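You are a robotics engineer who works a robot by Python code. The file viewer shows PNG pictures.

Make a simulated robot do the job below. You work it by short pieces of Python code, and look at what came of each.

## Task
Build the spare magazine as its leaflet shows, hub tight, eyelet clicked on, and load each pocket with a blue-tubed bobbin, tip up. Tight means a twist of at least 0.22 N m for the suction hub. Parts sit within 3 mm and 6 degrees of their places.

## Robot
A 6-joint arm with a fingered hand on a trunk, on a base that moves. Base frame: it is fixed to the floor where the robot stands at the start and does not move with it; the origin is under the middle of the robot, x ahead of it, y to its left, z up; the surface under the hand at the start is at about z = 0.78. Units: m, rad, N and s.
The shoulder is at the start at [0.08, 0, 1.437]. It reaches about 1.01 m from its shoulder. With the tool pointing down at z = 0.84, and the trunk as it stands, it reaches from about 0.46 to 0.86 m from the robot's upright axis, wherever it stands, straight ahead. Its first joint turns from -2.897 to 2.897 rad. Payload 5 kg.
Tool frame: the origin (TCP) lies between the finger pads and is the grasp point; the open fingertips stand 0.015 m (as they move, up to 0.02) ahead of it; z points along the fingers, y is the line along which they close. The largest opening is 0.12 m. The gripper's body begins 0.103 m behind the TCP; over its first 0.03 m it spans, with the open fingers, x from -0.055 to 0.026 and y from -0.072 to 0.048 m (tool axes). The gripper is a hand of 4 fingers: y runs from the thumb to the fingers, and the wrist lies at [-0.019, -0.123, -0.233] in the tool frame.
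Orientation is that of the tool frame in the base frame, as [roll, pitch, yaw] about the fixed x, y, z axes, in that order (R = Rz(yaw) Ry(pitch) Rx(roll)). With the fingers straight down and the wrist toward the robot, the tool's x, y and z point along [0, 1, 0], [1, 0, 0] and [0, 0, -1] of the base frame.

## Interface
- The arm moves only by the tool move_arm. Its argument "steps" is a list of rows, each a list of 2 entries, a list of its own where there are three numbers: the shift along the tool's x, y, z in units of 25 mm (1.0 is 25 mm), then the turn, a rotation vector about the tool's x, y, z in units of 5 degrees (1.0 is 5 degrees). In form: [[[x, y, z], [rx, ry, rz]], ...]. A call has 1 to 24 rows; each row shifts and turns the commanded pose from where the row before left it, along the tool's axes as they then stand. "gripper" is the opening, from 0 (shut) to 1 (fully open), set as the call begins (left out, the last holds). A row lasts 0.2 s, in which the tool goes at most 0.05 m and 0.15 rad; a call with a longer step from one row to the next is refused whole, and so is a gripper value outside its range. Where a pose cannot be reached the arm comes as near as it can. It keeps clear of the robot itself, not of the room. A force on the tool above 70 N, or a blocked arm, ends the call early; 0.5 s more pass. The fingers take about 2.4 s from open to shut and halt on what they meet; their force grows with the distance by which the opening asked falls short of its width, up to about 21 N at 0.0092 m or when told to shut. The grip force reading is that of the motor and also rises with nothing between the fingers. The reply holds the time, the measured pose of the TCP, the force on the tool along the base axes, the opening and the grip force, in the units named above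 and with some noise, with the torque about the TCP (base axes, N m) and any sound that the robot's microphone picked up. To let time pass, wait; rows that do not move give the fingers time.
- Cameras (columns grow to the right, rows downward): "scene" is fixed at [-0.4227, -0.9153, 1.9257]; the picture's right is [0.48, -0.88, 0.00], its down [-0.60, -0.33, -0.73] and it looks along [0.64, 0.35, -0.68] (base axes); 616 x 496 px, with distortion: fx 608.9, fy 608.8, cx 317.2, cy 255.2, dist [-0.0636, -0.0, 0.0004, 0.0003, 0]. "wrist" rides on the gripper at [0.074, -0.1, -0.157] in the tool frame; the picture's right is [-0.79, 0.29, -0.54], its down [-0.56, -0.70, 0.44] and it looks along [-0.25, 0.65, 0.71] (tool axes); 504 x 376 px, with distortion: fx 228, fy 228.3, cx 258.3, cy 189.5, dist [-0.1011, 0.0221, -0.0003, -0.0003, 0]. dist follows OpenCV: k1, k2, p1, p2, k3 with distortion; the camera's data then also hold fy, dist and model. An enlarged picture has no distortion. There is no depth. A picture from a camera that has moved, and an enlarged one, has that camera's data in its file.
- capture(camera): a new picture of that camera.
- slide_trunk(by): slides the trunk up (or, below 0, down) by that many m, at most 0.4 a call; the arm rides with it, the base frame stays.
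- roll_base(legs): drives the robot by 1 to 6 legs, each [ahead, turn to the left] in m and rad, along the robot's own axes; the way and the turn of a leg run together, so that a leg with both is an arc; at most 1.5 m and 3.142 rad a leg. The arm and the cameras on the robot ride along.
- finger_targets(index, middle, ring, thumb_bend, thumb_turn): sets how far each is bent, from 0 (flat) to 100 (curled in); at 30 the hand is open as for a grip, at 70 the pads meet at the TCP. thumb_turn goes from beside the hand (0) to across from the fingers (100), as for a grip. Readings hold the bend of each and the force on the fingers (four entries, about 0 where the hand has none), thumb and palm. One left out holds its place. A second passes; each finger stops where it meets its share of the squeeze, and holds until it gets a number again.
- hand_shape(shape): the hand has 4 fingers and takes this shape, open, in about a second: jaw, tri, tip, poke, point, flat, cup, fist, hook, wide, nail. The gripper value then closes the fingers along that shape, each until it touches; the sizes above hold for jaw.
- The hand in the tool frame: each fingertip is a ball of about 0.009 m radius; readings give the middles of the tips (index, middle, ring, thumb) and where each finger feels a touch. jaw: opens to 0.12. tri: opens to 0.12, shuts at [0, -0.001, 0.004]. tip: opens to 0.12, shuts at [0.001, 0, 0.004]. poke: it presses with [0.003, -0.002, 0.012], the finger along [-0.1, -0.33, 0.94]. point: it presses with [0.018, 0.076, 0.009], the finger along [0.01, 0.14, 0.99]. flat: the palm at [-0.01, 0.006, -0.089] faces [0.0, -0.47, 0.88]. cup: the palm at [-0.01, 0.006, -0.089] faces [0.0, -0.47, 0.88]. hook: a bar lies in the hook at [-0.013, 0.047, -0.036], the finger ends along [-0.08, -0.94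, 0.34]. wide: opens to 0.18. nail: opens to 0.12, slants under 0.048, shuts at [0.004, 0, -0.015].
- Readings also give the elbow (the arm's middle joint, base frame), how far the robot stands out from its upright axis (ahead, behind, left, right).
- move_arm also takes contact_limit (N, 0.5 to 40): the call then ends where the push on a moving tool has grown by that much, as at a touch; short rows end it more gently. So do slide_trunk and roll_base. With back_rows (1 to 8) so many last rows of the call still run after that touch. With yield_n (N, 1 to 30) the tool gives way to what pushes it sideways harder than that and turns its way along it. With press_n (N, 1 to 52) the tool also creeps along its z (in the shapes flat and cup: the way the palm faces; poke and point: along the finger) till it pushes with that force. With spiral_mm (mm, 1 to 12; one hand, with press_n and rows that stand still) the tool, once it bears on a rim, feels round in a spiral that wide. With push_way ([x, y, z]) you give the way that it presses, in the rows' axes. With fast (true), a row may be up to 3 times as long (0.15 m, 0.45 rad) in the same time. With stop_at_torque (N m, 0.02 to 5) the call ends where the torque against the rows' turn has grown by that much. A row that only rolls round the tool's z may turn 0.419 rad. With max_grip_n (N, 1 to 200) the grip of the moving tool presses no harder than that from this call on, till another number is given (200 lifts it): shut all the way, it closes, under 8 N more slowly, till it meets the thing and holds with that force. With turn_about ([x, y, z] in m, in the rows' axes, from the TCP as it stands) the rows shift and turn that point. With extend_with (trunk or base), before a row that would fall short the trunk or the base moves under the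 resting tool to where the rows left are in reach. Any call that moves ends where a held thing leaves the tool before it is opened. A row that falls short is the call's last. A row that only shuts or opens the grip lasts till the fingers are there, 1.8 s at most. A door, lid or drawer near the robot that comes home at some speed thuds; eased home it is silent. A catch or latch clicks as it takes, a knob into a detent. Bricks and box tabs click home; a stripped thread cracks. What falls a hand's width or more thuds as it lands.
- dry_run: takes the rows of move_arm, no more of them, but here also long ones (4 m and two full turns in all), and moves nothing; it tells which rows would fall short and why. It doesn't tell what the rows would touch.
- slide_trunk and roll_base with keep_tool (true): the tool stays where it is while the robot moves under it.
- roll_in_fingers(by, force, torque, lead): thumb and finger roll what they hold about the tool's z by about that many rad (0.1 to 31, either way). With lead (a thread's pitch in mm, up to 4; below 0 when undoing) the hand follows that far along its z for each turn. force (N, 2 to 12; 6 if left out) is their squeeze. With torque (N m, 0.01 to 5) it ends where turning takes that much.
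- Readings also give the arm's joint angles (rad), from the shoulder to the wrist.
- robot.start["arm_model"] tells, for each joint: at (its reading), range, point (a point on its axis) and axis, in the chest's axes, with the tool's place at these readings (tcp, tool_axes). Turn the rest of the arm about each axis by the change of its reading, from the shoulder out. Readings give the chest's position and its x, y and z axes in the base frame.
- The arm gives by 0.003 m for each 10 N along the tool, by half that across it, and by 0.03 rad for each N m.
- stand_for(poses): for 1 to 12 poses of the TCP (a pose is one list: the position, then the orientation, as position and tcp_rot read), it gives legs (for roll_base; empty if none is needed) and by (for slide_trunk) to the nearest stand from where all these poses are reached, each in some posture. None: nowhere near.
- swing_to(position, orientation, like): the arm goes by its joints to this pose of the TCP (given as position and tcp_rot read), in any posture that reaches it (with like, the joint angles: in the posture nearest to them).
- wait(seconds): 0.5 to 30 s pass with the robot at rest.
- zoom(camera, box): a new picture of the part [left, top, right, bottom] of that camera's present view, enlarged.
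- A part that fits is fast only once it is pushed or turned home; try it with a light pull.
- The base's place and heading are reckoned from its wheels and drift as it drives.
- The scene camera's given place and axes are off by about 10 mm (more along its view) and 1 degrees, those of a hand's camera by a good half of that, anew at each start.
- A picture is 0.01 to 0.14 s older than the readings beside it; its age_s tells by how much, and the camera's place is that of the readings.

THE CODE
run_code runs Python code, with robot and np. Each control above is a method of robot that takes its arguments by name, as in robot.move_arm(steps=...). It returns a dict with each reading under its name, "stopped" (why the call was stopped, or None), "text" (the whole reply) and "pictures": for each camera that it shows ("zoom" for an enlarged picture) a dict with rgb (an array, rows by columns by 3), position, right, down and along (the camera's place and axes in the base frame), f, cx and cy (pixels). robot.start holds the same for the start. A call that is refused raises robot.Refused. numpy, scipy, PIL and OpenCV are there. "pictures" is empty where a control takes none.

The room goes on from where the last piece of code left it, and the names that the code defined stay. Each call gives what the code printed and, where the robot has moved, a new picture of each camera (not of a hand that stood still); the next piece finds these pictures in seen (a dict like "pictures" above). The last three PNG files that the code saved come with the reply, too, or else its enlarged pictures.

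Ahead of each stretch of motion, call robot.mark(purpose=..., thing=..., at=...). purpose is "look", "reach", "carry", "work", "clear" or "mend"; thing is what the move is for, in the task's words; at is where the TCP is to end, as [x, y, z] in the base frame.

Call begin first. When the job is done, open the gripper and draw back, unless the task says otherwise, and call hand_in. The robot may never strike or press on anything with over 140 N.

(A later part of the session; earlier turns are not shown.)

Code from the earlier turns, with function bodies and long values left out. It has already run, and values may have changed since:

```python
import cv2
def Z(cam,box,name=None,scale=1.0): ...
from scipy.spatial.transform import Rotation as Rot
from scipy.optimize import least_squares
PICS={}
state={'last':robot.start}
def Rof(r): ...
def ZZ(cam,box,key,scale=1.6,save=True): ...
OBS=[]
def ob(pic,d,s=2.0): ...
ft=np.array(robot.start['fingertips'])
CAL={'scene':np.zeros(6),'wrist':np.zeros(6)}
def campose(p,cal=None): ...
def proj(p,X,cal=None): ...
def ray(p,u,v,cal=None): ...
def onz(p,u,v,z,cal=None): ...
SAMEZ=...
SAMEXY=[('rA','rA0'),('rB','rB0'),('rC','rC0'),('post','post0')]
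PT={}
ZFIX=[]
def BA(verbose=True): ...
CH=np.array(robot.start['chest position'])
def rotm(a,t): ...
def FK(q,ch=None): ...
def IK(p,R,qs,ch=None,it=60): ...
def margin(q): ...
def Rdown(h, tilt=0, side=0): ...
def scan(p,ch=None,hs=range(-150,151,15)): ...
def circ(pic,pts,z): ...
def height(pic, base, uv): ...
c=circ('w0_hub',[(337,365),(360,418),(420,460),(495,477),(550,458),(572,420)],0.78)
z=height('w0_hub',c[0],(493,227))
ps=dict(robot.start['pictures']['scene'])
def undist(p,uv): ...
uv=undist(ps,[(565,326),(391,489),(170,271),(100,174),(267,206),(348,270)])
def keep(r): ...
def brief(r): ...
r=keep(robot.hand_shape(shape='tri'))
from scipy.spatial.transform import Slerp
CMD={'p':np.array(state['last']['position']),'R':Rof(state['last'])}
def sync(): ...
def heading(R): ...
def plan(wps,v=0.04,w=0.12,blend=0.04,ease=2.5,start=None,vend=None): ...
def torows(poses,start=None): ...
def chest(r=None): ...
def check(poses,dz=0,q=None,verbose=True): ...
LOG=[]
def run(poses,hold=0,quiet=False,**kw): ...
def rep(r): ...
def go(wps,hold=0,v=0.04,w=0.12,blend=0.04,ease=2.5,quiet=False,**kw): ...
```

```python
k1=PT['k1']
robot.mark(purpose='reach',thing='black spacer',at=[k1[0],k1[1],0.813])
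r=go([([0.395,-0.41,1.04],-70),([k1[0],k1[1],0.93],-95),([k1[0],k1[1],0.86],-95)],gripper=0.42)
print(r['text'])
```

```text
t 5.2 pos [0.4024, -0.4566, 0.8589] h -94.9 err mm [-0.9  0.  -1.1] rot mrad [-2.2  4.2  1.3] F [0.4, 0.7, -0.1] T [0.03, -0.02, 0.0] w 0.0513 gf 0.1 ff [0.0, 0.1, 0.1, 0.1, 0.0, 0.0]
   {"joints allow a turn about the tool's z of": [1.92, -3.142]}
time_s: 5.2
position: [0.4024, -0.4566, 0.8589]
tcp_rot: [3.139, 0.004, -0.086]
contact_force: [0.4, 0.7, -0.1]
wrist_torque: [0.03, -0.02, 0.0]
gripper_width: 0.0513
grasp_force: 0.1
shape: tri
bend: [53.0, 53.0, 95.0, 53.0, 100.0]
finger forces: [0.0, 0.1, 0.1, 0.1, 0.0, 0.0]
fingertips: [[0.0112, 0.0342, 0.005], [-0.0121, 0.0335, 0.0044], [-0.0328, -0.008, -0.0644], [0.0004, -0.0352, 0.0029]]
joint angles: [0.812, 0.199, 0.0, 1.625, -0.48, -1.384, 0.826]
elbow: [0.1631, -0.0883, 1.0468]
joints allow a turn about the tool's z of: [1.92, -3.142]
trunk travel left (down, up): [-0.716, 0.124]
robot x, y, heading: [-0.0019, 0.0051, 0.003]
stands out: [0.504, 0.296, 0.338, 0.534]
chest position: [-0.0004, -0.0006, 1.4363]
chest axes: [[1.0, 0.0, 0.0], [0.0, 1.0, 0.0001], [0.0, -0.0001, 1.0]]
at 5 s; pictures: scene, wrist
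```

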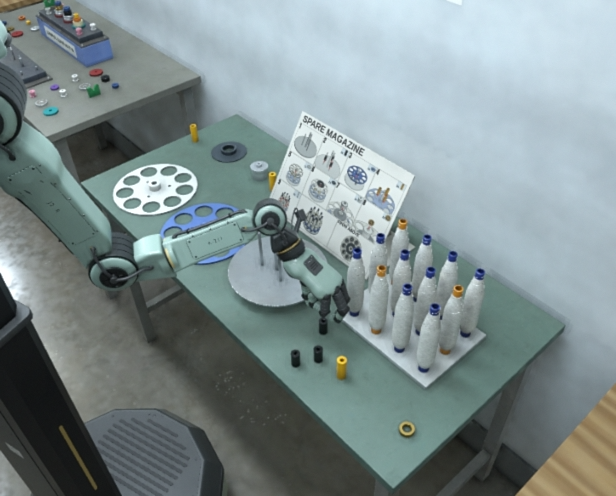

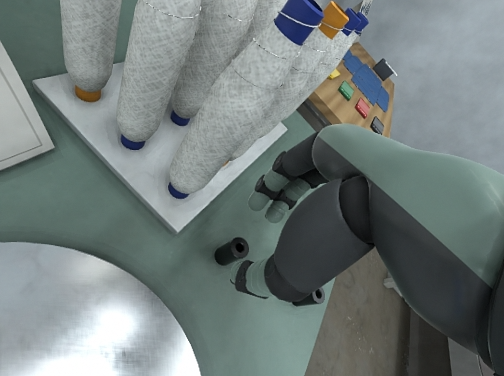

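```python
p=ZZ('wrist',[160,180,335,310],'w1_a',2)
p=ZZ('scene',[290,275,370,345],'s1_hand',1.6)
p=ZZ('wrist',[10,60,130,150],'w1_b',1.6)
for n in ['k1','k2','k3','tray']: print(n,proj('w1_a',PT[n]))
r=state['last']
for f_ in r['fingertips']:
    W=np.array(r['position'])+Rof(r)@f_; print(proj('w1_a',W),proj('s1_hand',W))
```

```text
k1 [429.08   397.0187]
k2 [778.1535 421.2186]
k3 [885.9949 670.4736]
tray [ 72.4978 311.706 ]
[547.7917 146.7766] [582.2961 445.7952]
[650.5846 218.6117] [516.7209 515.0554]
[1027.8181  374.3055] [282.7389 259.8025]
[470.6065 549.6397] [270.1613 331.3298]
at 5 s; pictures: w1_a.png, s1_hand.png, w1_b.png
```

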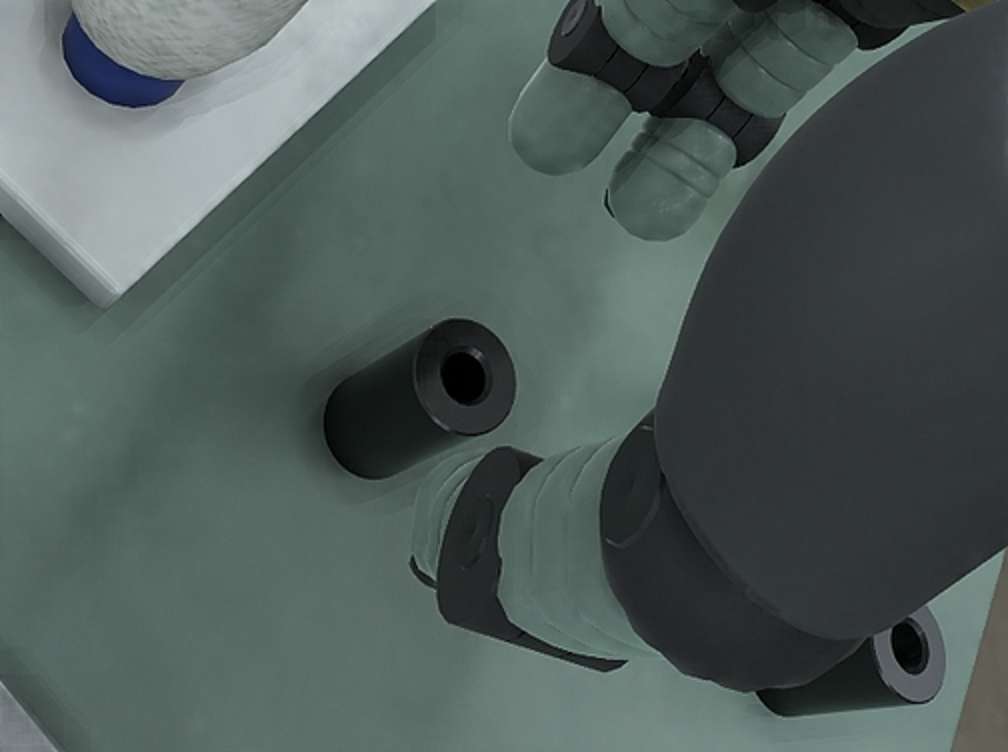

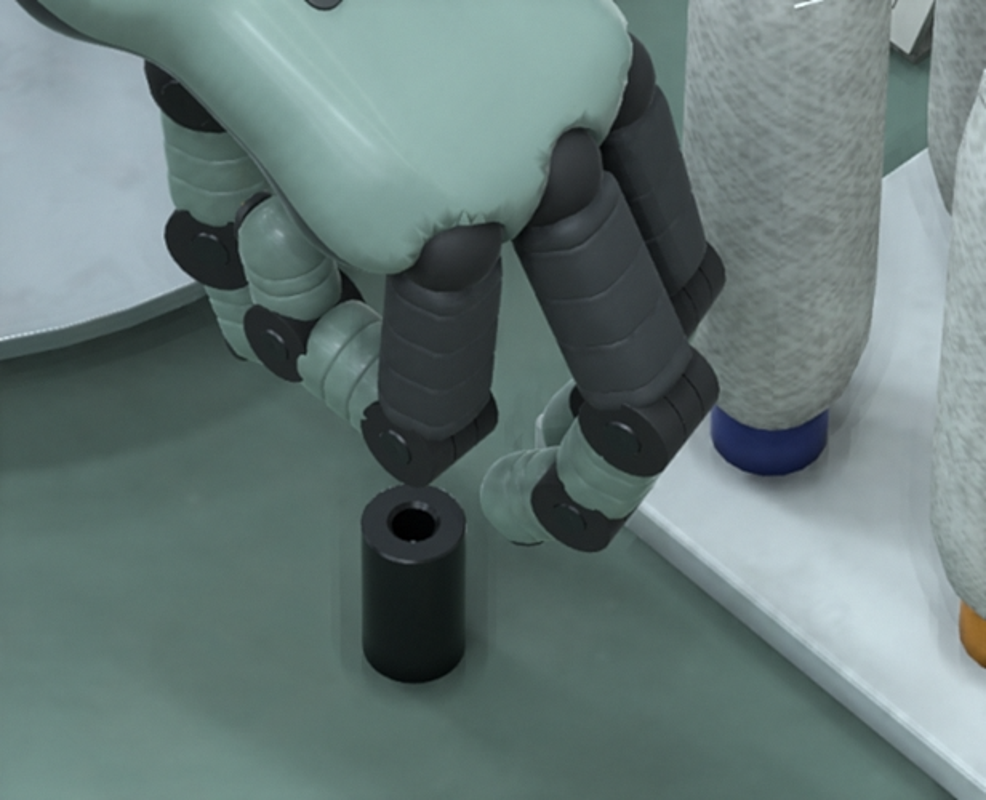

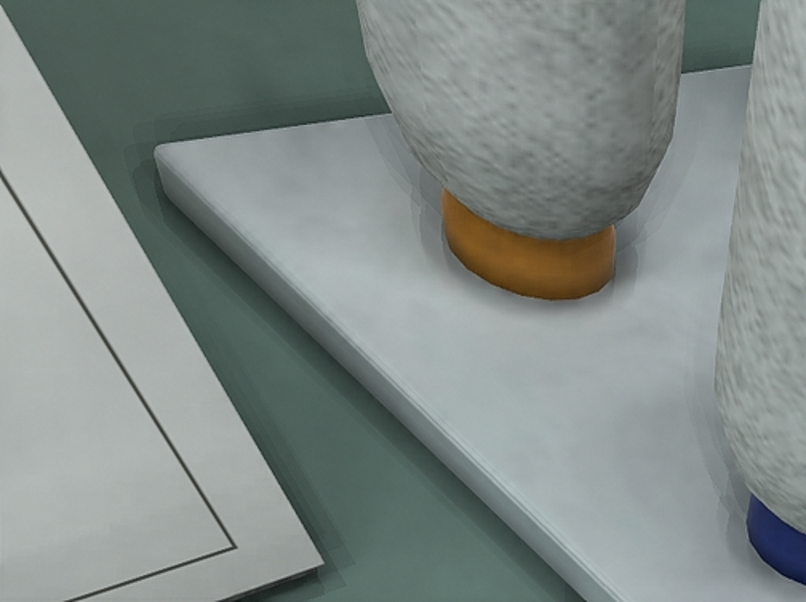

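```python
STAND={'cur':0}
DR={0:np.zeros(3)}   # per stand: true = Rz(th)*(reported-PIV)+PIV+[dx,dy]
PIV=np.array([0.505,-0.267,0])
DP={}
for k,p in PICS.items(): p['stand']=0; p['stop']=5.2 if k.startswith(('w1','s1')) else 0.0
_ZZ0=ZZ
def ZZ(cam,box,key,scale=1.6,save=True):
    p=_ZZ0(cam,[int(round(b)) for b in box],key,scale,save); p['stand']=STAND['cur']; p['stop']=state['last']['time_s']; p['tips']=np.array(state['last']['fingertips']); return p
def rz(t): return np.array([[np.cos(t),-np.sin(t),0],[np.sin(t),np.cos(t),0],[0,0,1]])
def rep2true(p,cal=None):
    """rigid map (R,t) from the reported frame to the fitted frame for this picture's stop"""
    dr=(cal or {}).get('DR',DR).get(p['stand'],np.zeros(3)); dp=(cal or {}).get('DP',DP).get(p['stop'],np.zeros(6))
    R1=rotm(dp[3:]+1e-12,np.linalg.norm(dp[3:])); t1=p['tcp']-R1@p['tcp']+dp[:3]
    R2=rz(dr[2]); t2=PIV-R2@PIV+[dr[0],dr[1],0]
    return R2@R1,R2@t1+t2
def campose(p,cal=None):
    c=(cal or CAL)[p['cam']]
    if '_A' not in p:
        A=np.stack([p['right'],p['down'],p['along']],1); U,_,Vt=np.linalg.svd(A); p['_A']=U@Vt
    A=p['_A']; pos=p['position']+A@c[:3]; A=A@rotm(c[3:]+1e-12,np.linalg.norm(c[3:]))
    if p['cam']=='wrist':
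        R,t=rep2true(p,cal); pos=R@pos+t; A=R@A
    return pos,A
def tool2w(p,x,cal=None):
    if isinstance(p,str): p=PICS[p]
    R,t=rep2true(p,cal); return (np.asarray(x)@p['R'].T+p['tcp'])@R.T+t
def w2tool(p,X):
    if isinstance(p,str): p=PICS[p]
    R,t=rep2true(p); return ((np.asarray(X)-t)@R-p['tcp'])@p['R']
KNOWN=[]
for f_,uv in zip(ft,[(680,405),(781,442),(880,449),(313,815)]): KNOWN.append(('s_hand',np.array(f_),uv[0],uv[1],10))
t1=np.array(state['last']['fingertips'])
KNOWN+=[('w1_a',t1[0],560,126,6),('w1_a',t1[1],657,192,6),('s1_hand',t1[1],525,495,8)]
ob('w1_a',dict(k1=(464,377),k3=(909,646))); ob('w1_a',dict(tray=(116,293)),4)
def BA(show=None,verbose=True):
    names=sorted({o[1] for o in OBS}); idx={n:i for i,n in enumerate(names)}
    stops=sorted({PICS[o[0]]['stop'] for o in OBS+KNOWN if PICS[o[0]]['cam']=='wrist'}); stands=[s for s in DR if s!=0]
    X0=[]
    for n in names:
        if n in PT: X0.append(PT[n])
        else:
            o=[o for o in OBS if o[1]==n][0]; X0.append(onz(o[0],o[2],o[3],0.83))
    n1=12+6*len(stops); n2=n1+3*len(stands)
    x0=np.r_[CAL['scene'],CAL['wrist'],np.ravel([DP.get(s,np.zeros(6)) for s in stops]),np.ravel([DR[s] for s in stands]),np.ravel(X0)]
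    G={}
    for o in OBS: G.setdefault(o[0],[]).append(o)
    order=[o for g in G.values() for o in g]
    GG=[(pic,[idx[o[1]] for o in g],np.array([o[2:4] for o in g],float),np.array([o[4] for o in g],float)[:,None]) for pic,g in G.items()]
    def unpack(x): return {'scene':x[:6],'wrist':x[6:12],'DP':dict(zip(stops,x[12:n1].reshape(-1,6))),'DR':{0:np.zeros(3),**dict(zip(stands,x[n1:n2].reshape(-1,3)))}}
    def res(x):
        cal=unpack(x); X=x[n2:].reshape(-1,3); r=[]
        for pic,ii,uv,s in GG: r.append(((proj(pic,X[ii],cal)-uv)/s).ravel())
        for pic,xt,u,v,s in KNOWN: r.append((proj(pic,tool2w(pic,xt,cal),cal)-[u,v])/s)
        for g in SAMEZ:
            g=[idx[n] for n in g if n in idx]
            if g: z=X[g,2]; r.append((z-z.mean())/0.0003)
        for a,b in SAMEXY:
            if a in idx and b in idx: r.append((X[idx[a],:2]-X[idx[b],:2])/0.0003)
        for n,z,s in ZFIX: r.append([(X[idx[n],2]-z)/s])
        r.append(x[:6]/[.008,.008,.015,.012,.012,.012]); r.append(x[6:12]/[.004,.004,.007,.007,.007,.007])
        r.append((x[12:n1].reshape(-1,6)/[.0003,.0003,.0003,.001,.001,.001]).ravel()); r.append(x[n1:n2]/0.03)
        return np.concatenate(r)
    s=least_squares(res,x0,x_scale=0.01,max_nfev=12)
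    cal=unpack(s.x); CAL['scene']=cal['scene']; CAL['wrist']=cal['wrist']; DP.update(cal['DP']); DR.update(cal['DR'])
    cov=np.linalg.inv(s.jac.T@s.jac); sd=np.sqrt(np.diag(cov))
    for n in names: PT[n]=s.x[n2:].reshape(-1,3)[idx[n]]
    if verbose:
        print('cost %.1f'%s.cost,'n',len(s.fun)); print(CAL,'\n sd',sd[:12]); print('DR',DR,sd[n1:n2])
        for n in (show or names): print(n,PT[n],sd[n2:].reshape(-1,3)[idx[n]])
        rr=s.fun[:2*(len(OBS)+len(KNOWN))].reshape(-1,2)
        for o,r_ in zip(order+KNOWN,rr):
            if np.abs(r_).max()>1.5: print('res',o[0],o[1],r_)
BA(['k1','k2','k3','rA','rB','rC','post','post0','bh1','b00'])
```

```text
cost 11.2 n 198
{'scene': array([-0.0031,  0.0034, -0.0028, -0.0053, -0.0096,  0.0047]), 'wrist': array([ 0.0003,  0.0018, -0.0056,  0.0009,  0.0056, -0.0018])} 
 sd [0.0042 0.0034 0.0053 0.0024 0.003  0.0024 0.0008 0.0008 0.0012 0.0026 0.0026 0.0027]
DR {0: array([0., 0., 0.])} []
k1 [ 0.3977 -0.4579  0.8188] [0.0006 0.0007 0.0013]
k2 [ 0.3181 -0.4884  0.8189] [0.0011 0.0009 0.0013]
k3 [ 0.2828 -0.4489  0.819 ] [0.0011 0.0008 0.0013]
rA [ 0.4914 -0.225   0.9269] [0.0007 0.0007 0.0012]
rB [ 0.5414 -0.2826  0.9269] [0.0007 0.0007 0.0012]
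rC [ 0.4667 -0.2969  0.927 ] [0.0006 0.0005 0.0011]
post [ 0.4996 -0.2683  0.9654] [0.0007 0.0006 0.0012]
post0 [ 0.4996 -0.2683  0.8162] [0.0007 0.0007 0.0016]
bh1 [ 0.5949 -0.0051  0.7859] [0.0016 0.0016 0.0021]
b00 [ 0.4775 -0.5012  1.0009] [0.0008 0.0009 0.001 ]
res s_hand [ 0.     -0.0693  0.0016] [ 1.0854 -1.6136]
res w1_a [0.0112 0.0342 0.005 ] [-1.5057 -0.0245]
at 5 s; pictures: none, as the robot has not moved
```

```python
def t2r(X):
    """fitted frame -> reported frame of the present stand"""
    dr=DR[STAND['cur']]; return rz(-dr[2])@(np.asarray(X,float)-PIV-[dr[0],dr[1],0])+PIV
def r2t(X):
    dr=DR[STAND['cur']]; return rz(dr[2])@(np.asarray(X,float)-PIV)+PIV+[dr[0],dr[1],0]
def bias():
    return np.array(state['last']['position'])-CMD['p']
k1=PT['k1']; R=Rdown(-95)
tgt=np.array([k1[0],k1[1],0.813])-R@[0,0.0016,0]-bias()*[1,1,1]
robot.mark(purpose='reach',thing='black spacer',at=list(tgt))
r=go([(tgt+[0,0,0.025],-95),(tgt,-95)],v=0.02,ease=1.5)
r=run([],hold=1,gripper=0.0,max_grip_n=9)
print(r['text'])
p=ZZ('wrist',[200,185,310,275],'w2_a',2)
p=ZZ('scene',[290,285,360,345],'s2_a',1.6)
```

```text
t 6.4 pos [0.3978, -0.4557, 0.8132] h -94.9 err mm [-1.   0.6 -0.9] rot mrad [-2.2  4.2  1.3] F [-0.4, 0.5, -0.8] T [0.01, -0.02, 0.04] w 0.0513 gf 0.0 ff [0.0, 0.0, 0.0, 0.0, 0.0, 0.0]
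   {"joints allow a turn about the tool's z of": [1.571, -2.793]}
t 8.9 pos [0.398, -0.4557, 0.8133] h -94.9 err mm [-0.8  0.6 -0.8] rot mrad [-2.2  4.2  1.3] F [0.8, -0.3, 0.1] T [-0.01, -0.01, -0.01] w 0.0 gf 9.4 ff [0.1, 0.1, 0.1, 0.1, 0.0, 0.0]
   {'mean force': [0.07, 0.2, 0.05], "joints allow a turn about the tool's z of": [1.571, -2.793]}
time_s: 8.9
position: [0.398, -0.4557, 0.8133]
tcp_rot: [3.139, 0.004, -0.086]
contact_force: [0.8, -0.3, 0.1]
mean force: [0.07, 0.2, 0.05]
wrist_torque: [-0.01, -0.01, -0.01]
gripper_width: 0.0
grasp_force: 9.4
shape: tri
bend: [70.0, 70.0, 95.0, 70.0, 100.0]
finger forces: [0.1, 0.1, 0.1, 0.1, 0.0, 0.0]
fingertips: [[0.0117, 0.0055, 0.0045], [-0.0125, 0.0067, 0.0048], [-0.0328, -0.008, -0.0644], [0.0008, -0.0071, 0.0042]]
joint angles: [0.82, 0.183, 0.0, 1.508, -0.492, -1.26, 0.883]
elbow: [0.1572, -0.0848, 1.0439]
joints allow a turn about the tool's z of: [1.571, -2.793]
trunk travel left (down, up): [-0.716, 0.124]
robot x, y, heading: [-0.0019, 0.0051, 0.003]
stands out: [0.5, 0.296, 0.338, 0.513]
chest position: [-0.0004, -0.0007, 1.4363]
chest axes: [[1.0, 0.0, 0.0], [0.0, 1.0, 0.0001], [0.0, -0.0001, 1.0]]
at 9 s; pictures: scene, wrist, w2_a.png, s2_a.png
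```

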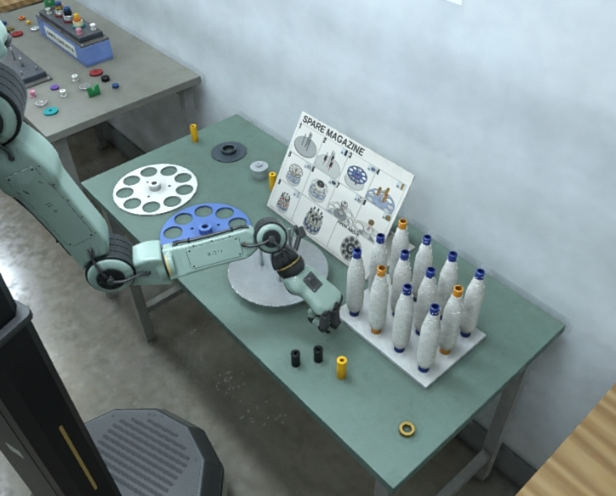

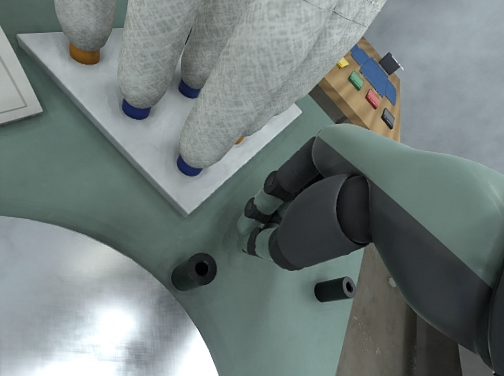

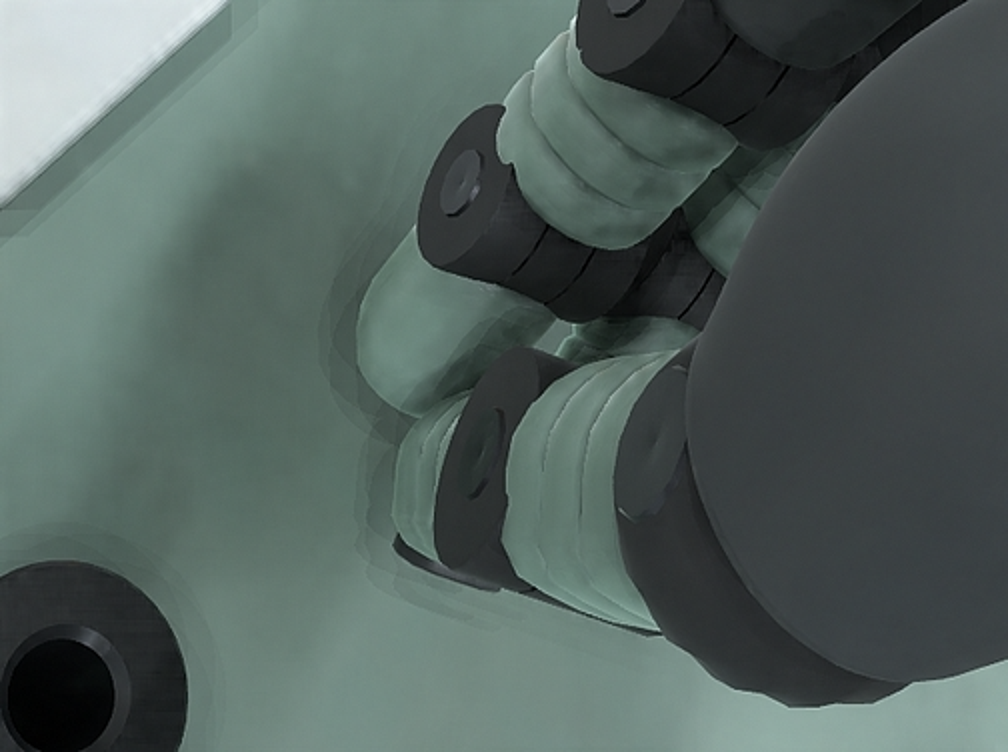

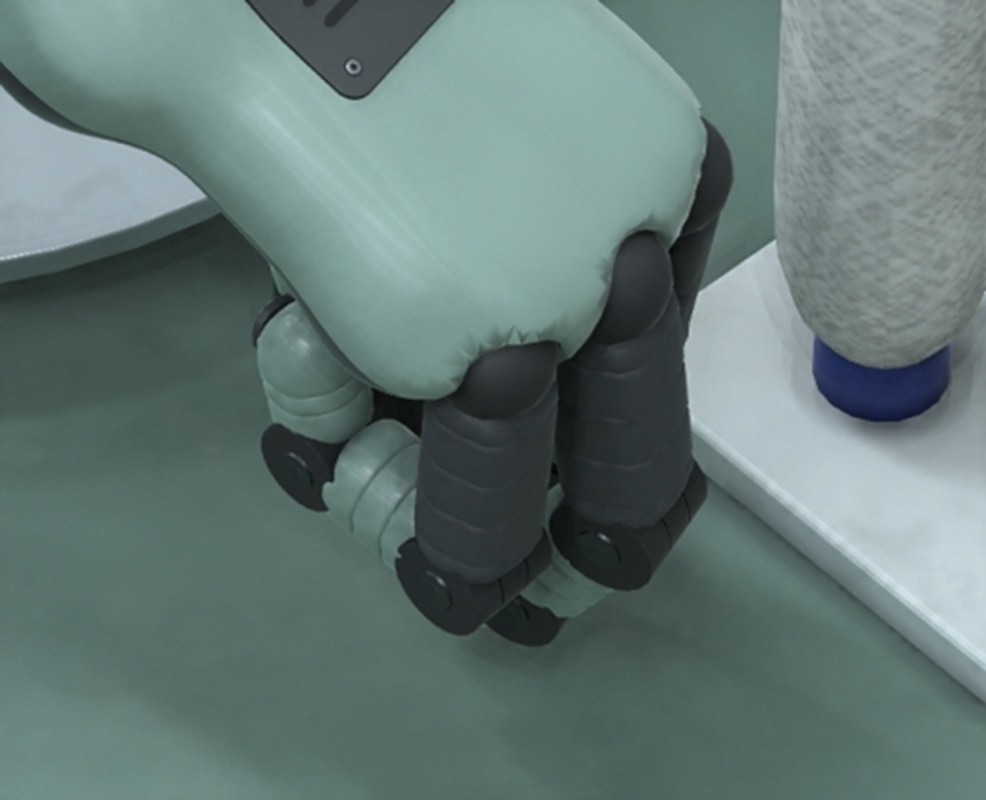

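```python
p=ZZ('wrist',[150,230,250,305],'w2_b',2)
p=ZZ('wrist',[290,260,380,325],'w2_c',2)
print(proj('w2_c',PT['k3']),proj('w2_a',PT['k1']))
print(r.get('sound'), r.keys())
```

```text
[646.8406 283.9341] [571.47   364.6107]
None dict_keys(['stopped', 'text', 'time_s', 'position', 'tcp_rot', 'contact_force', 'mean force', 'wrist_torque', 'gripper_width', 'grasp_force', 'shape', 'bend', 'finger forces', 'fingertips', 'joint angles', 'elbow', "joints allow a turn about the tool's z of", 'trunk travel left (down, up)', 'robot x, y, heading', 'stands out', 'chest position', 'chest axes', 'pictures'])
at 9 s; pictures: w2_b.png, w2_c.png
```

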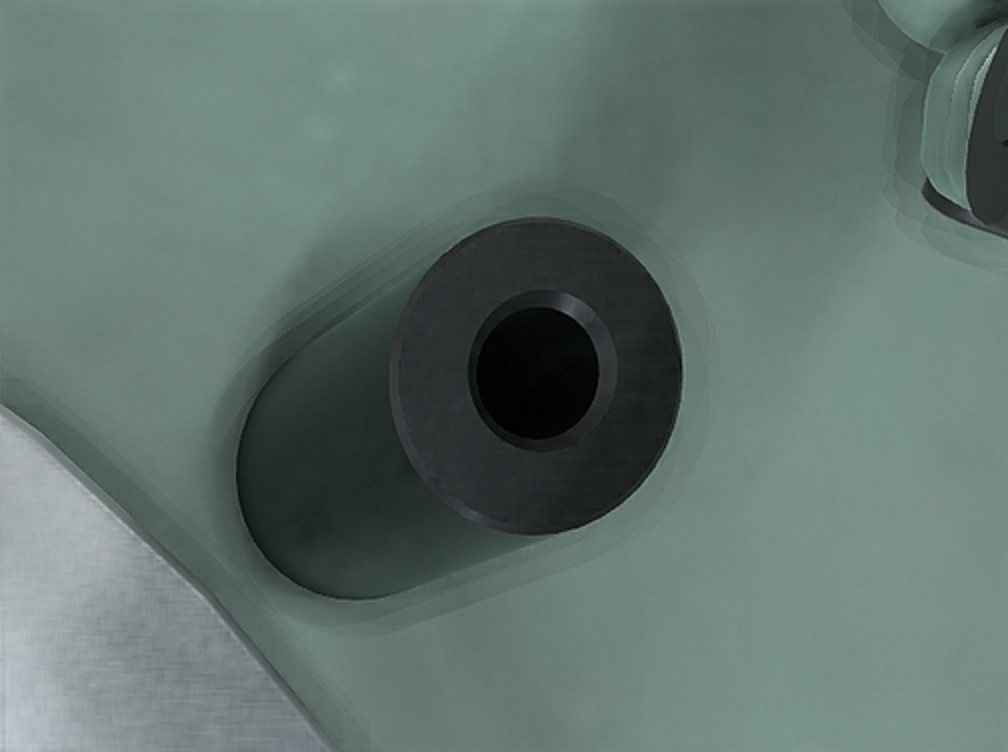

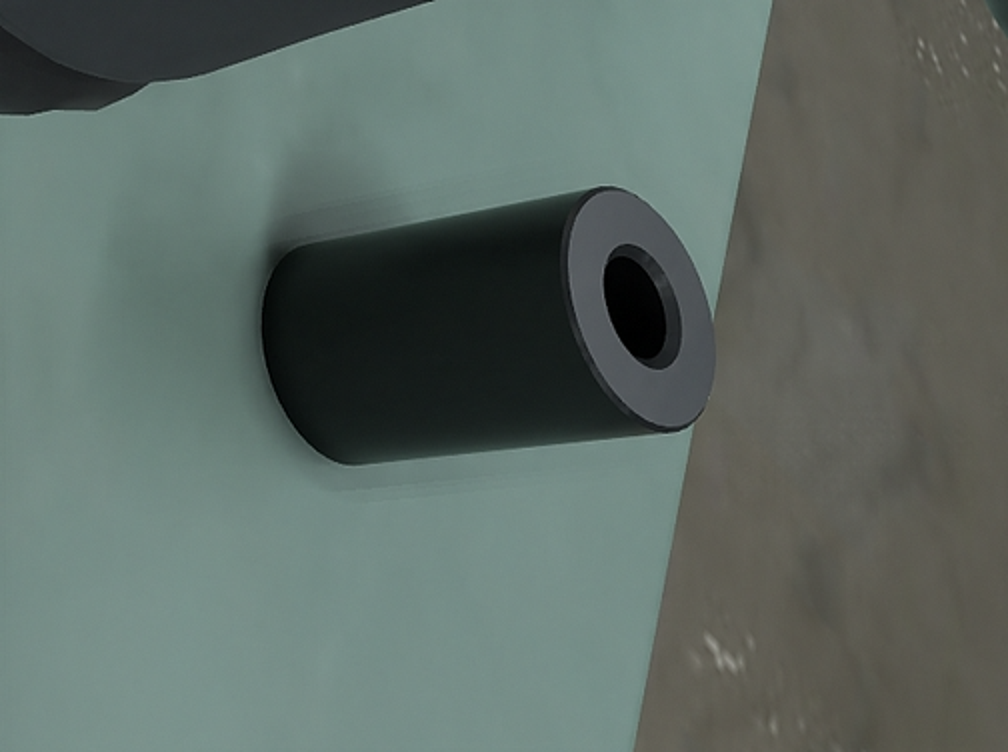

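```python
ob('w2_c',dict(k3=(642,306)),3)
p=ZZ('wrist',[150,170,230,230],'w2_d',2)
print(proj('w2_d',PT['tray']))
BA(['k1','k2','k3','rA','rB','rC','post','post0','bh1','b00'])
print(DP)
zk=PT['k3'][2]
print(circ('w2_b',[(390,378),(537,216),(682,372),(537,535),(640,262),(435,492)],zk-0.0005), circ('w2_b',[(237,480),(262,555),(355,600),(262,395),(300,586)],zk-0.038),onz('w2_b',543,370,zk))
```

```text
[504.3161 515.2422]
cost 16.7 n 206
{'scene': array([-0.0045,  0.0018, -0.0044, -0.0066, -0.0086,  0.0059]), 'wrist': array([ 0.0001,  0.0012, -0.0053, -0.0005,  0.0054, -0.0016])} 
 sd [0.0042 0.0033 0.0047 0.0023 0.003  0.0024 0.0008 0.0008 0.0011 0.0025 0.0026 0.0027]
DR {0: array([0., 0., 0.])} []
k1 [ 0.3976 -0.4579  0.8181] [0.0006 0.0006 0.0012]
k2 [ 0.3179 -0.4881  0.8181] [0.001  0.0008 0.0012]
k3 [ 0.2827 -0.4482  0.8182] [0.001  0.0007 0.0011]
rA [ 0.4917 -0.2248  0.9265] [0.0007 0.0007 0.0011]
rB [ 0.5417 -0.2825  0.9265] [0.0007 0.0007 0.0011]
rC [ 0.4669 -0.2967  0.9265] [0.0006 0.0005 0.0011]
post [ 0.4998 -0.2681  0.965 ] [0.0007 0.0006 0.0011]
post0 [ 0.4998 -0.2681  0.8155] [0.0007 0.0006 0.0015]
bh1 [ 0.5954 -0.0048  0.7851] [0.0016 0.0015 0.002 ]
b00 [ 0.4777 -0.5012  1.0004] [0.0008 0.0008 0.001 ]
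res w1_a k3 [-0.8141  1.6386]
res s_hand [ 0.     -0.0693  0.0016] [ 1.1363 -1.5077]
{0.0: array([-0.    , -0.    ,  0.    , -0.0001, -0.0003, -0.0001]), 5.2: array([-0.    ,  0.0004, -0.0002,  0.0002, -0.0002, -0.0005]), 8.9: array([ 0.0001, -0.0004,  0.0002,  0.    ,  0.0002,  0.0006])}
(array([ 0.4363, -0.4072]), np.float64(0.022), np.float64(3e-05)) (array([ 0.4368, -0.4064]), np.float64(0.0212), np.float64(3e-05)) [ 0.4364 -0.4071  0.8182]
at 9 s; pictures: w2_d.png
```

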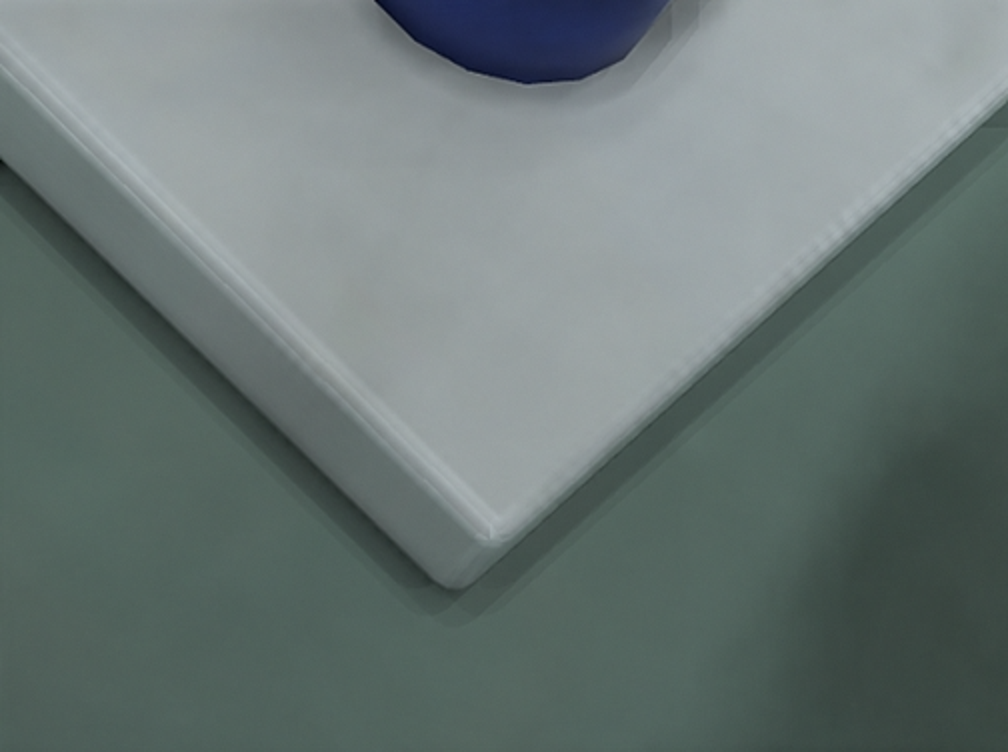

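```python
K1=np.array([0.4365,-0.4070,0.8182]); R=Rdown(-42)
tgt=np.array([K1[0],K1[1],0.813])-R@[0,0.0015,0]-np.array([-0.0008,0.0005,-0.0008])
robot.mark(purpose='mend',thing='black spacer',at=list(tgt))
r=go([([0.400,-0.450,0.865],-95),([0.425,-0.402,0.875],-82),(tgt+[0,0,0.055],-42),(tgt+[0,0,0.03],-42),(tgt,-42)],v=0.025,blend=0.02,gripper=0.33)
p=ZZ('wrist',[215,190,305,260],'w3_a',2)
print(r['fingertips'])
X=onz('w3_a',*proj('w3_a',K1),K1[2]); print(proj('w3_a',K1),w2tool('w3_a',K1))
```

```text
t 12.3 pos [0.4353, -0.4076, 0.8124] h -42.0 err mm [-0.9 -1.1 -1.4] rot mrad [-2.6  3.1 -0.8] F [0.2, -0.2, 0.2] T [-0.02, 0.01, -0.02] w 0.0388 gf 0.1 ff [0.1, 0.0, 0.0, 0.0, 0.0, 0.0]
   {"joints allow a turn about the tool's z of": [2.618, -2.094]}
[[0.0105, 0.029, 0.005], [-0.0115, 0.0292, 0.0038], [-0.0323, -0.0078, -0.0658], [-0.0003, -0.0303, 0.0042]]
[532.1273 441.698 ] [ 0.0012  0.0005 -0.0058]
at 12 s; pictures: scene, wrist, w3_a.png
```

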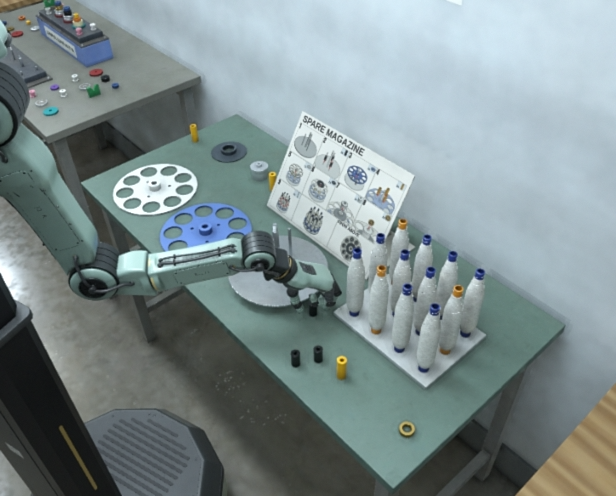

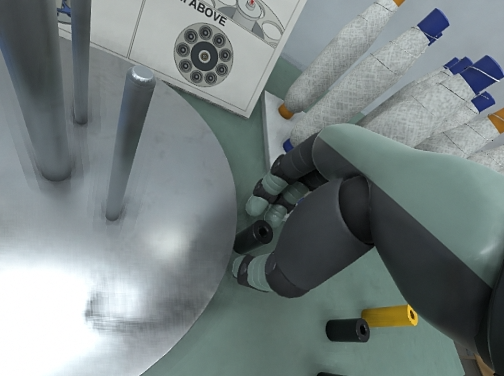

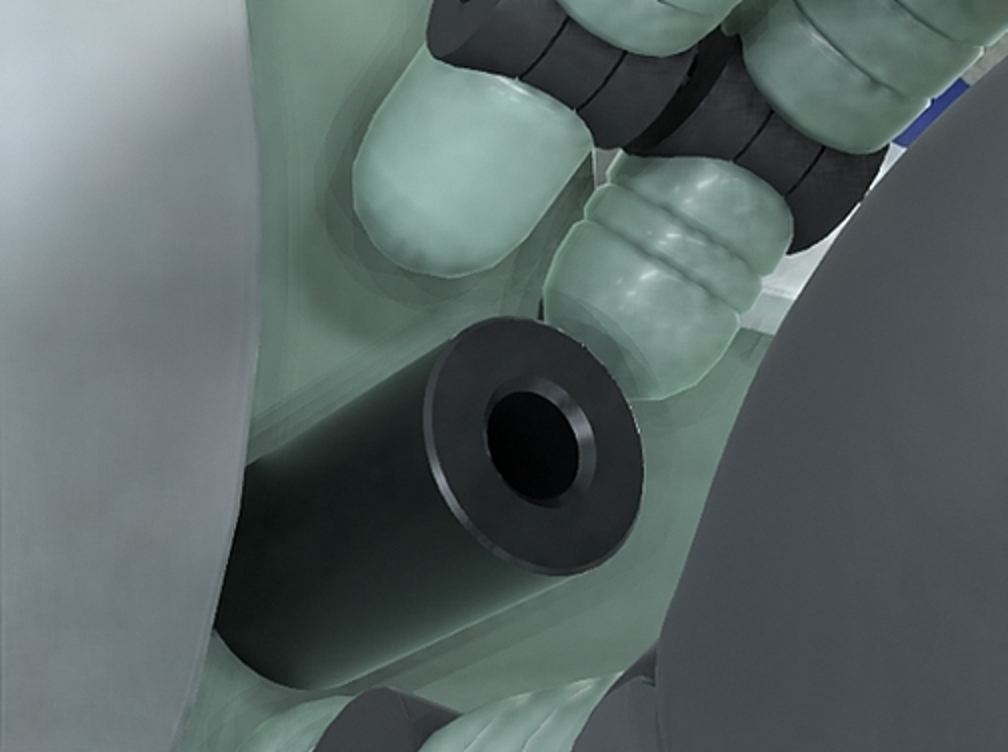

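```python
p=ZZ('wrist',[315,285,430,360],'w3_b',1.6,save=True)
p=ZZ('wrist',[110,50,180,105],'w3_c',1.6,save=True)
print(proj('w3_b',PT['k2']),proj('w3_b',PT['y1']),proj('w3_c',PT['rC']))
r=run([],hold=1,gripper=0.165,max_grip_n=6)
print(r['fingertips'],r['bend'])
p=ZZ('wrist',[215,195,305,275],'w3_d',2)
```

```text
[326.4022 336.1941] [656.7638 248.2412] [407.1067 267.3584]
t 13.6 pos [0.4353, -0.4075, 0.8128] h -42.0 err mm [-0.9 -1.  -1. ] rot mrad [-4.   1.5 -0.8] F [0.4, 0.1, -0.5] T [-0.03, -0.02, 0.01] w 0.0208 gf 0.0 ff [0.2, 0.6, 0.0, 0.0, 0.4, 0.1]
   {'mean force': [0.15, -0.12, 0.14], 'touch': [None, [-0.0054, 0.0105, 0.0039], None, [-0.0001, -0.0091, 0.0028]], "joints allow a turn about the tool's z of": [2.618, -2.094]}
[[0.0118, 0.0185, 0.0032], [-0.0109, 0.018, 0.0042], [-0.0334, -0.0076, -0.0682], [-0.0001, -0.0188, 0.0029]] [64.0, 64.0, 96.0, 63.0, 100.0]
at 14 s; pictures: scene, wrist, w3_b.png, w3_c.png, w3_d.png
```

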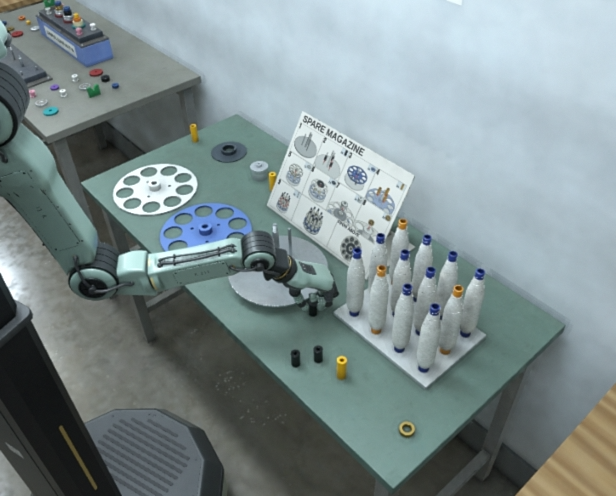

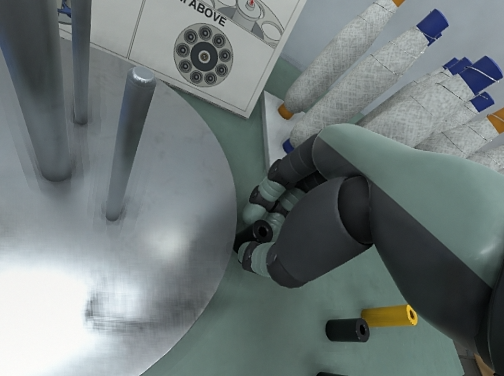

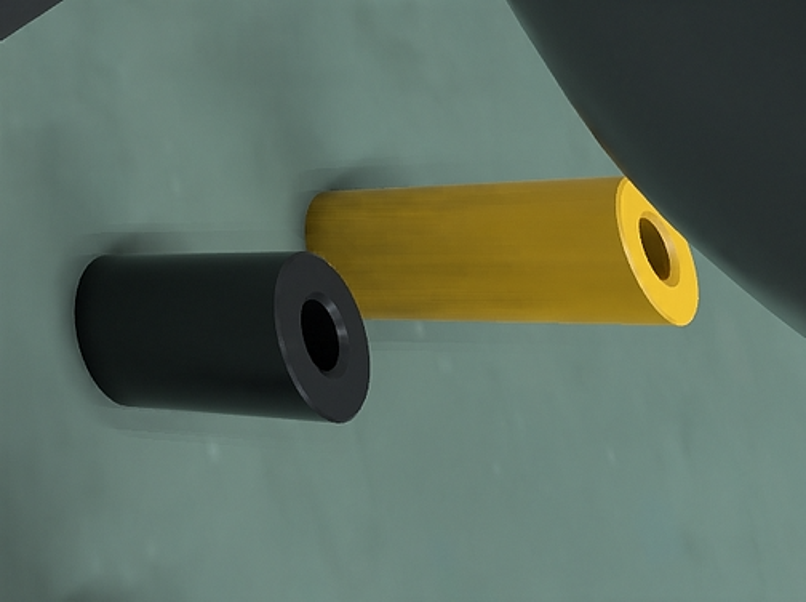

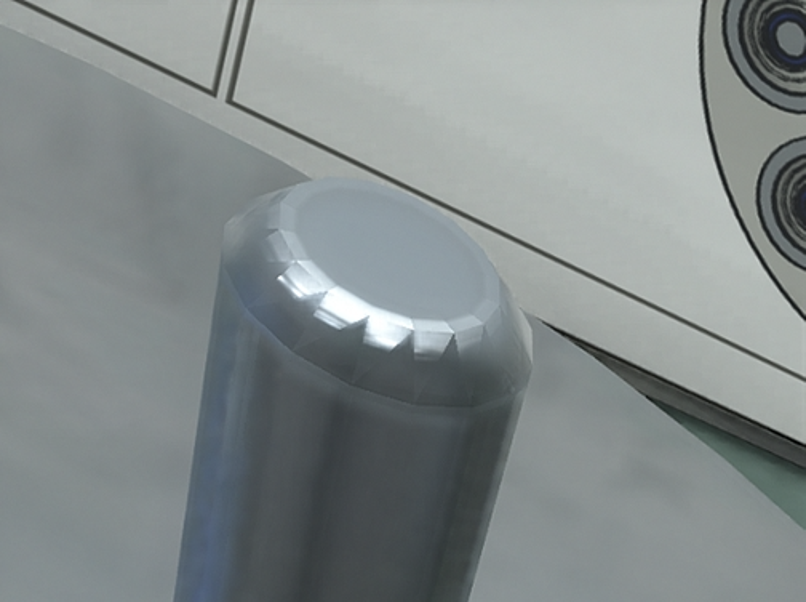

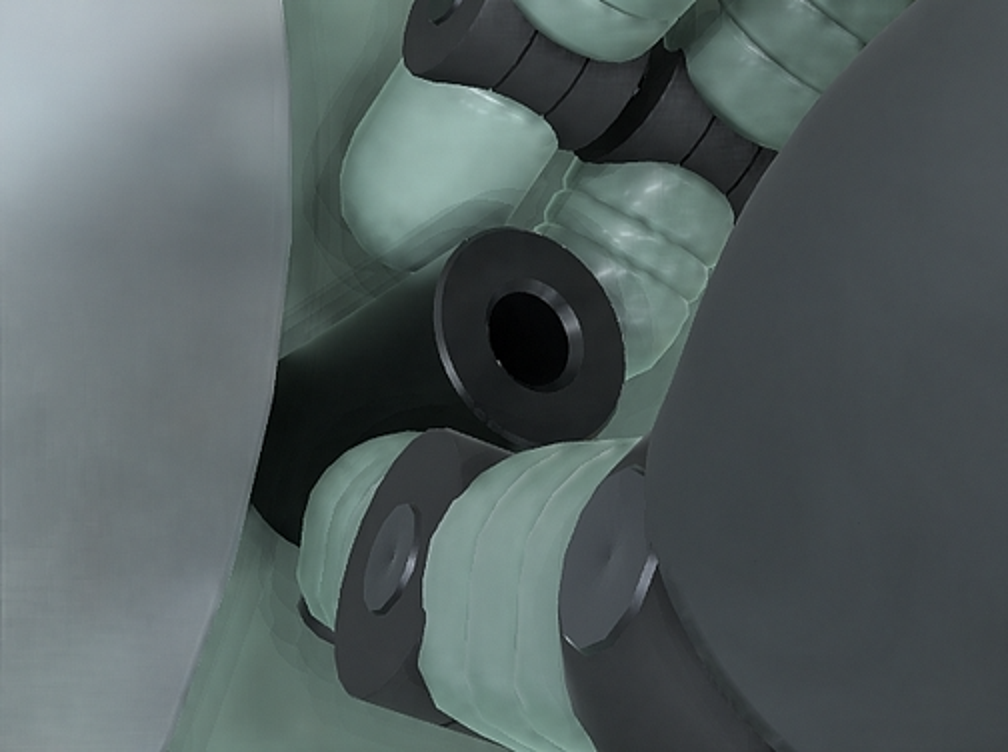

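```python
ob('w3_b',dict(k2=(323,335),y1=(657,247)),3); ob('w3_c',dict(rC=(390,251)),6)
r=run([],hold=1,gripper=0.138)
print(r['fingertips'],r['bend'])
p=ZZ('wrist',[215,195,305,275],'w3_e',2)
print(w2tool('w3_d',onz('w3_d',533,336,0.8182)))
```

```text
t 14.4 pos [0.4353, -0.4075, 0.8129] h -42.0 err mm [-0.9 -1.  -0.9] rot mrad [-4.   1.5 -0.8] F [0.5, 0.2, -0.4] T [-0.01, 0.01, -0.01] w 0.0159 gf 0.1 ff [0.1, 0.3, 0.0, 0.0, 0.4, 0.1]
   {'mean force': [0.32, -0.12, 0.3], 'touch': [None, [-0.0061, 0.0111, 0.0044], None, None], "joints allow a turn about the tool's z of": [2.618, -2.094]}
[[0.0109, 0.0173, 0.0047], [-0.0113, 0.018, 0.005], [-0.0329, -0.008, -0.0651], [0.0004, -0.0192, 0.0036]] [64.0, 64.0, 95.0, 65.0, 100.0]
[ 0.0006  0.0011 -0.0054]
at 14 s; pictures: scene, wrist, w3_e.png
```

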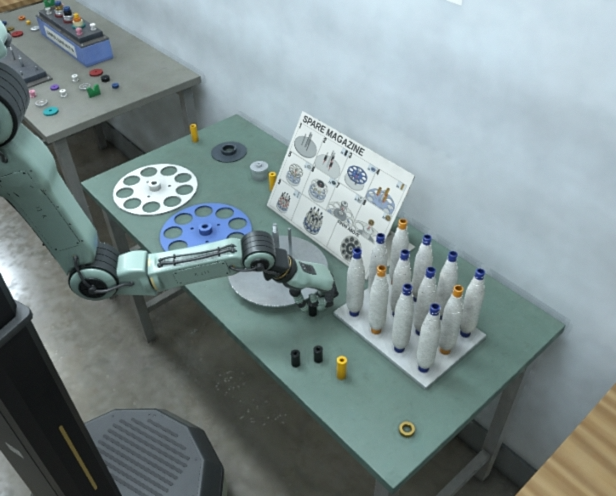

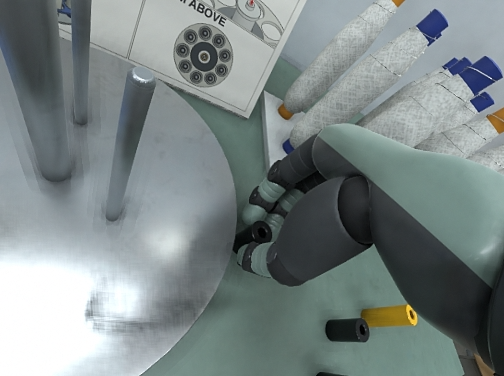

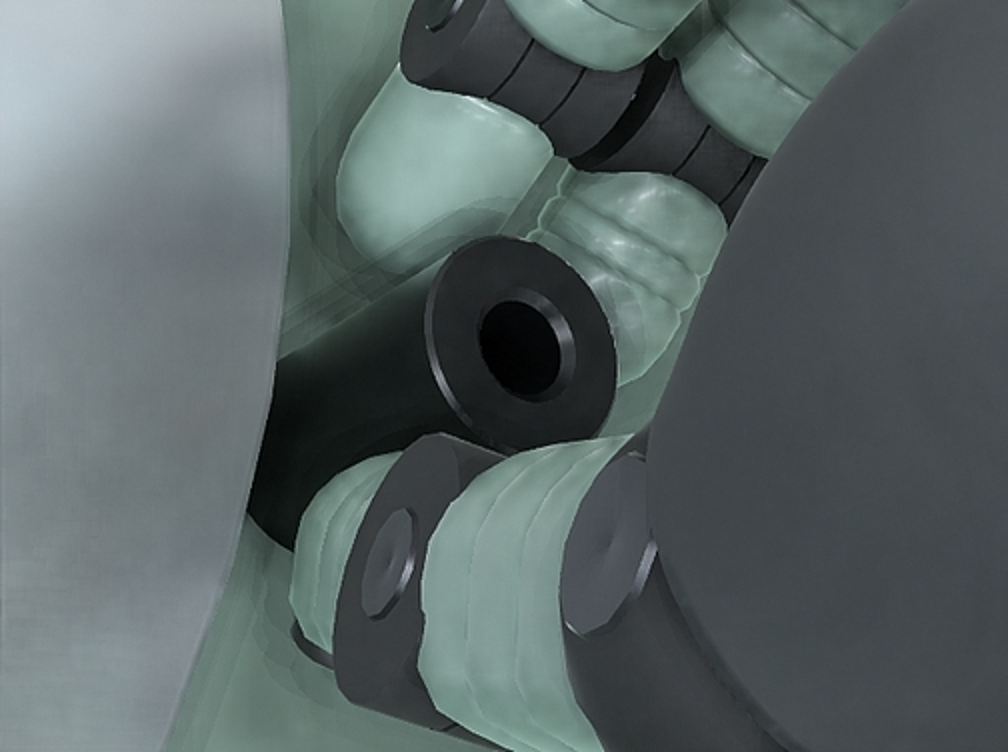

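```python
r=run([],hold=1,gripper=0.11)
print(r['fingertips'],r['bend'])
p=ZZ('wrist',[215,195,305,275],'w3_e',2)
```

```text
t 15.3 pos [0.4353, -0.4075, 0.8129] h -42.0 err mm [-0.9 -1.  -0.9] rot mrad [-4.   1.5 -0.8] F [-1.0, -0.8, 0.2] T [0.01, -0.01, -0.01] w 0.0152 gf 2.9 ff [1.3, 1.5, 0.1, 0.1, 3.1, 0.1]
   {'mean force': [-0.01, 0.01, 0.08], 'touch': [[0.0063, 0.011, 0.0051], [-0.0059, 0.011, 0.0051], None, [0.0003, -0.0096, 0.0035]], "joints allow a turn about the tool's z of": [2.618, -2.094]}
[[0.0106, 0.0168, 0.0043], [-0.0116, 0.0166, 0.0054], [-0.0329, -0.0083, -0.0706], [0.0001, -0.0173, 0.0033]] [65.0, 65.0, 98.0, 65.0, 100.0]
at 15 s; pictures: scene, wrist, w3_e.png
```

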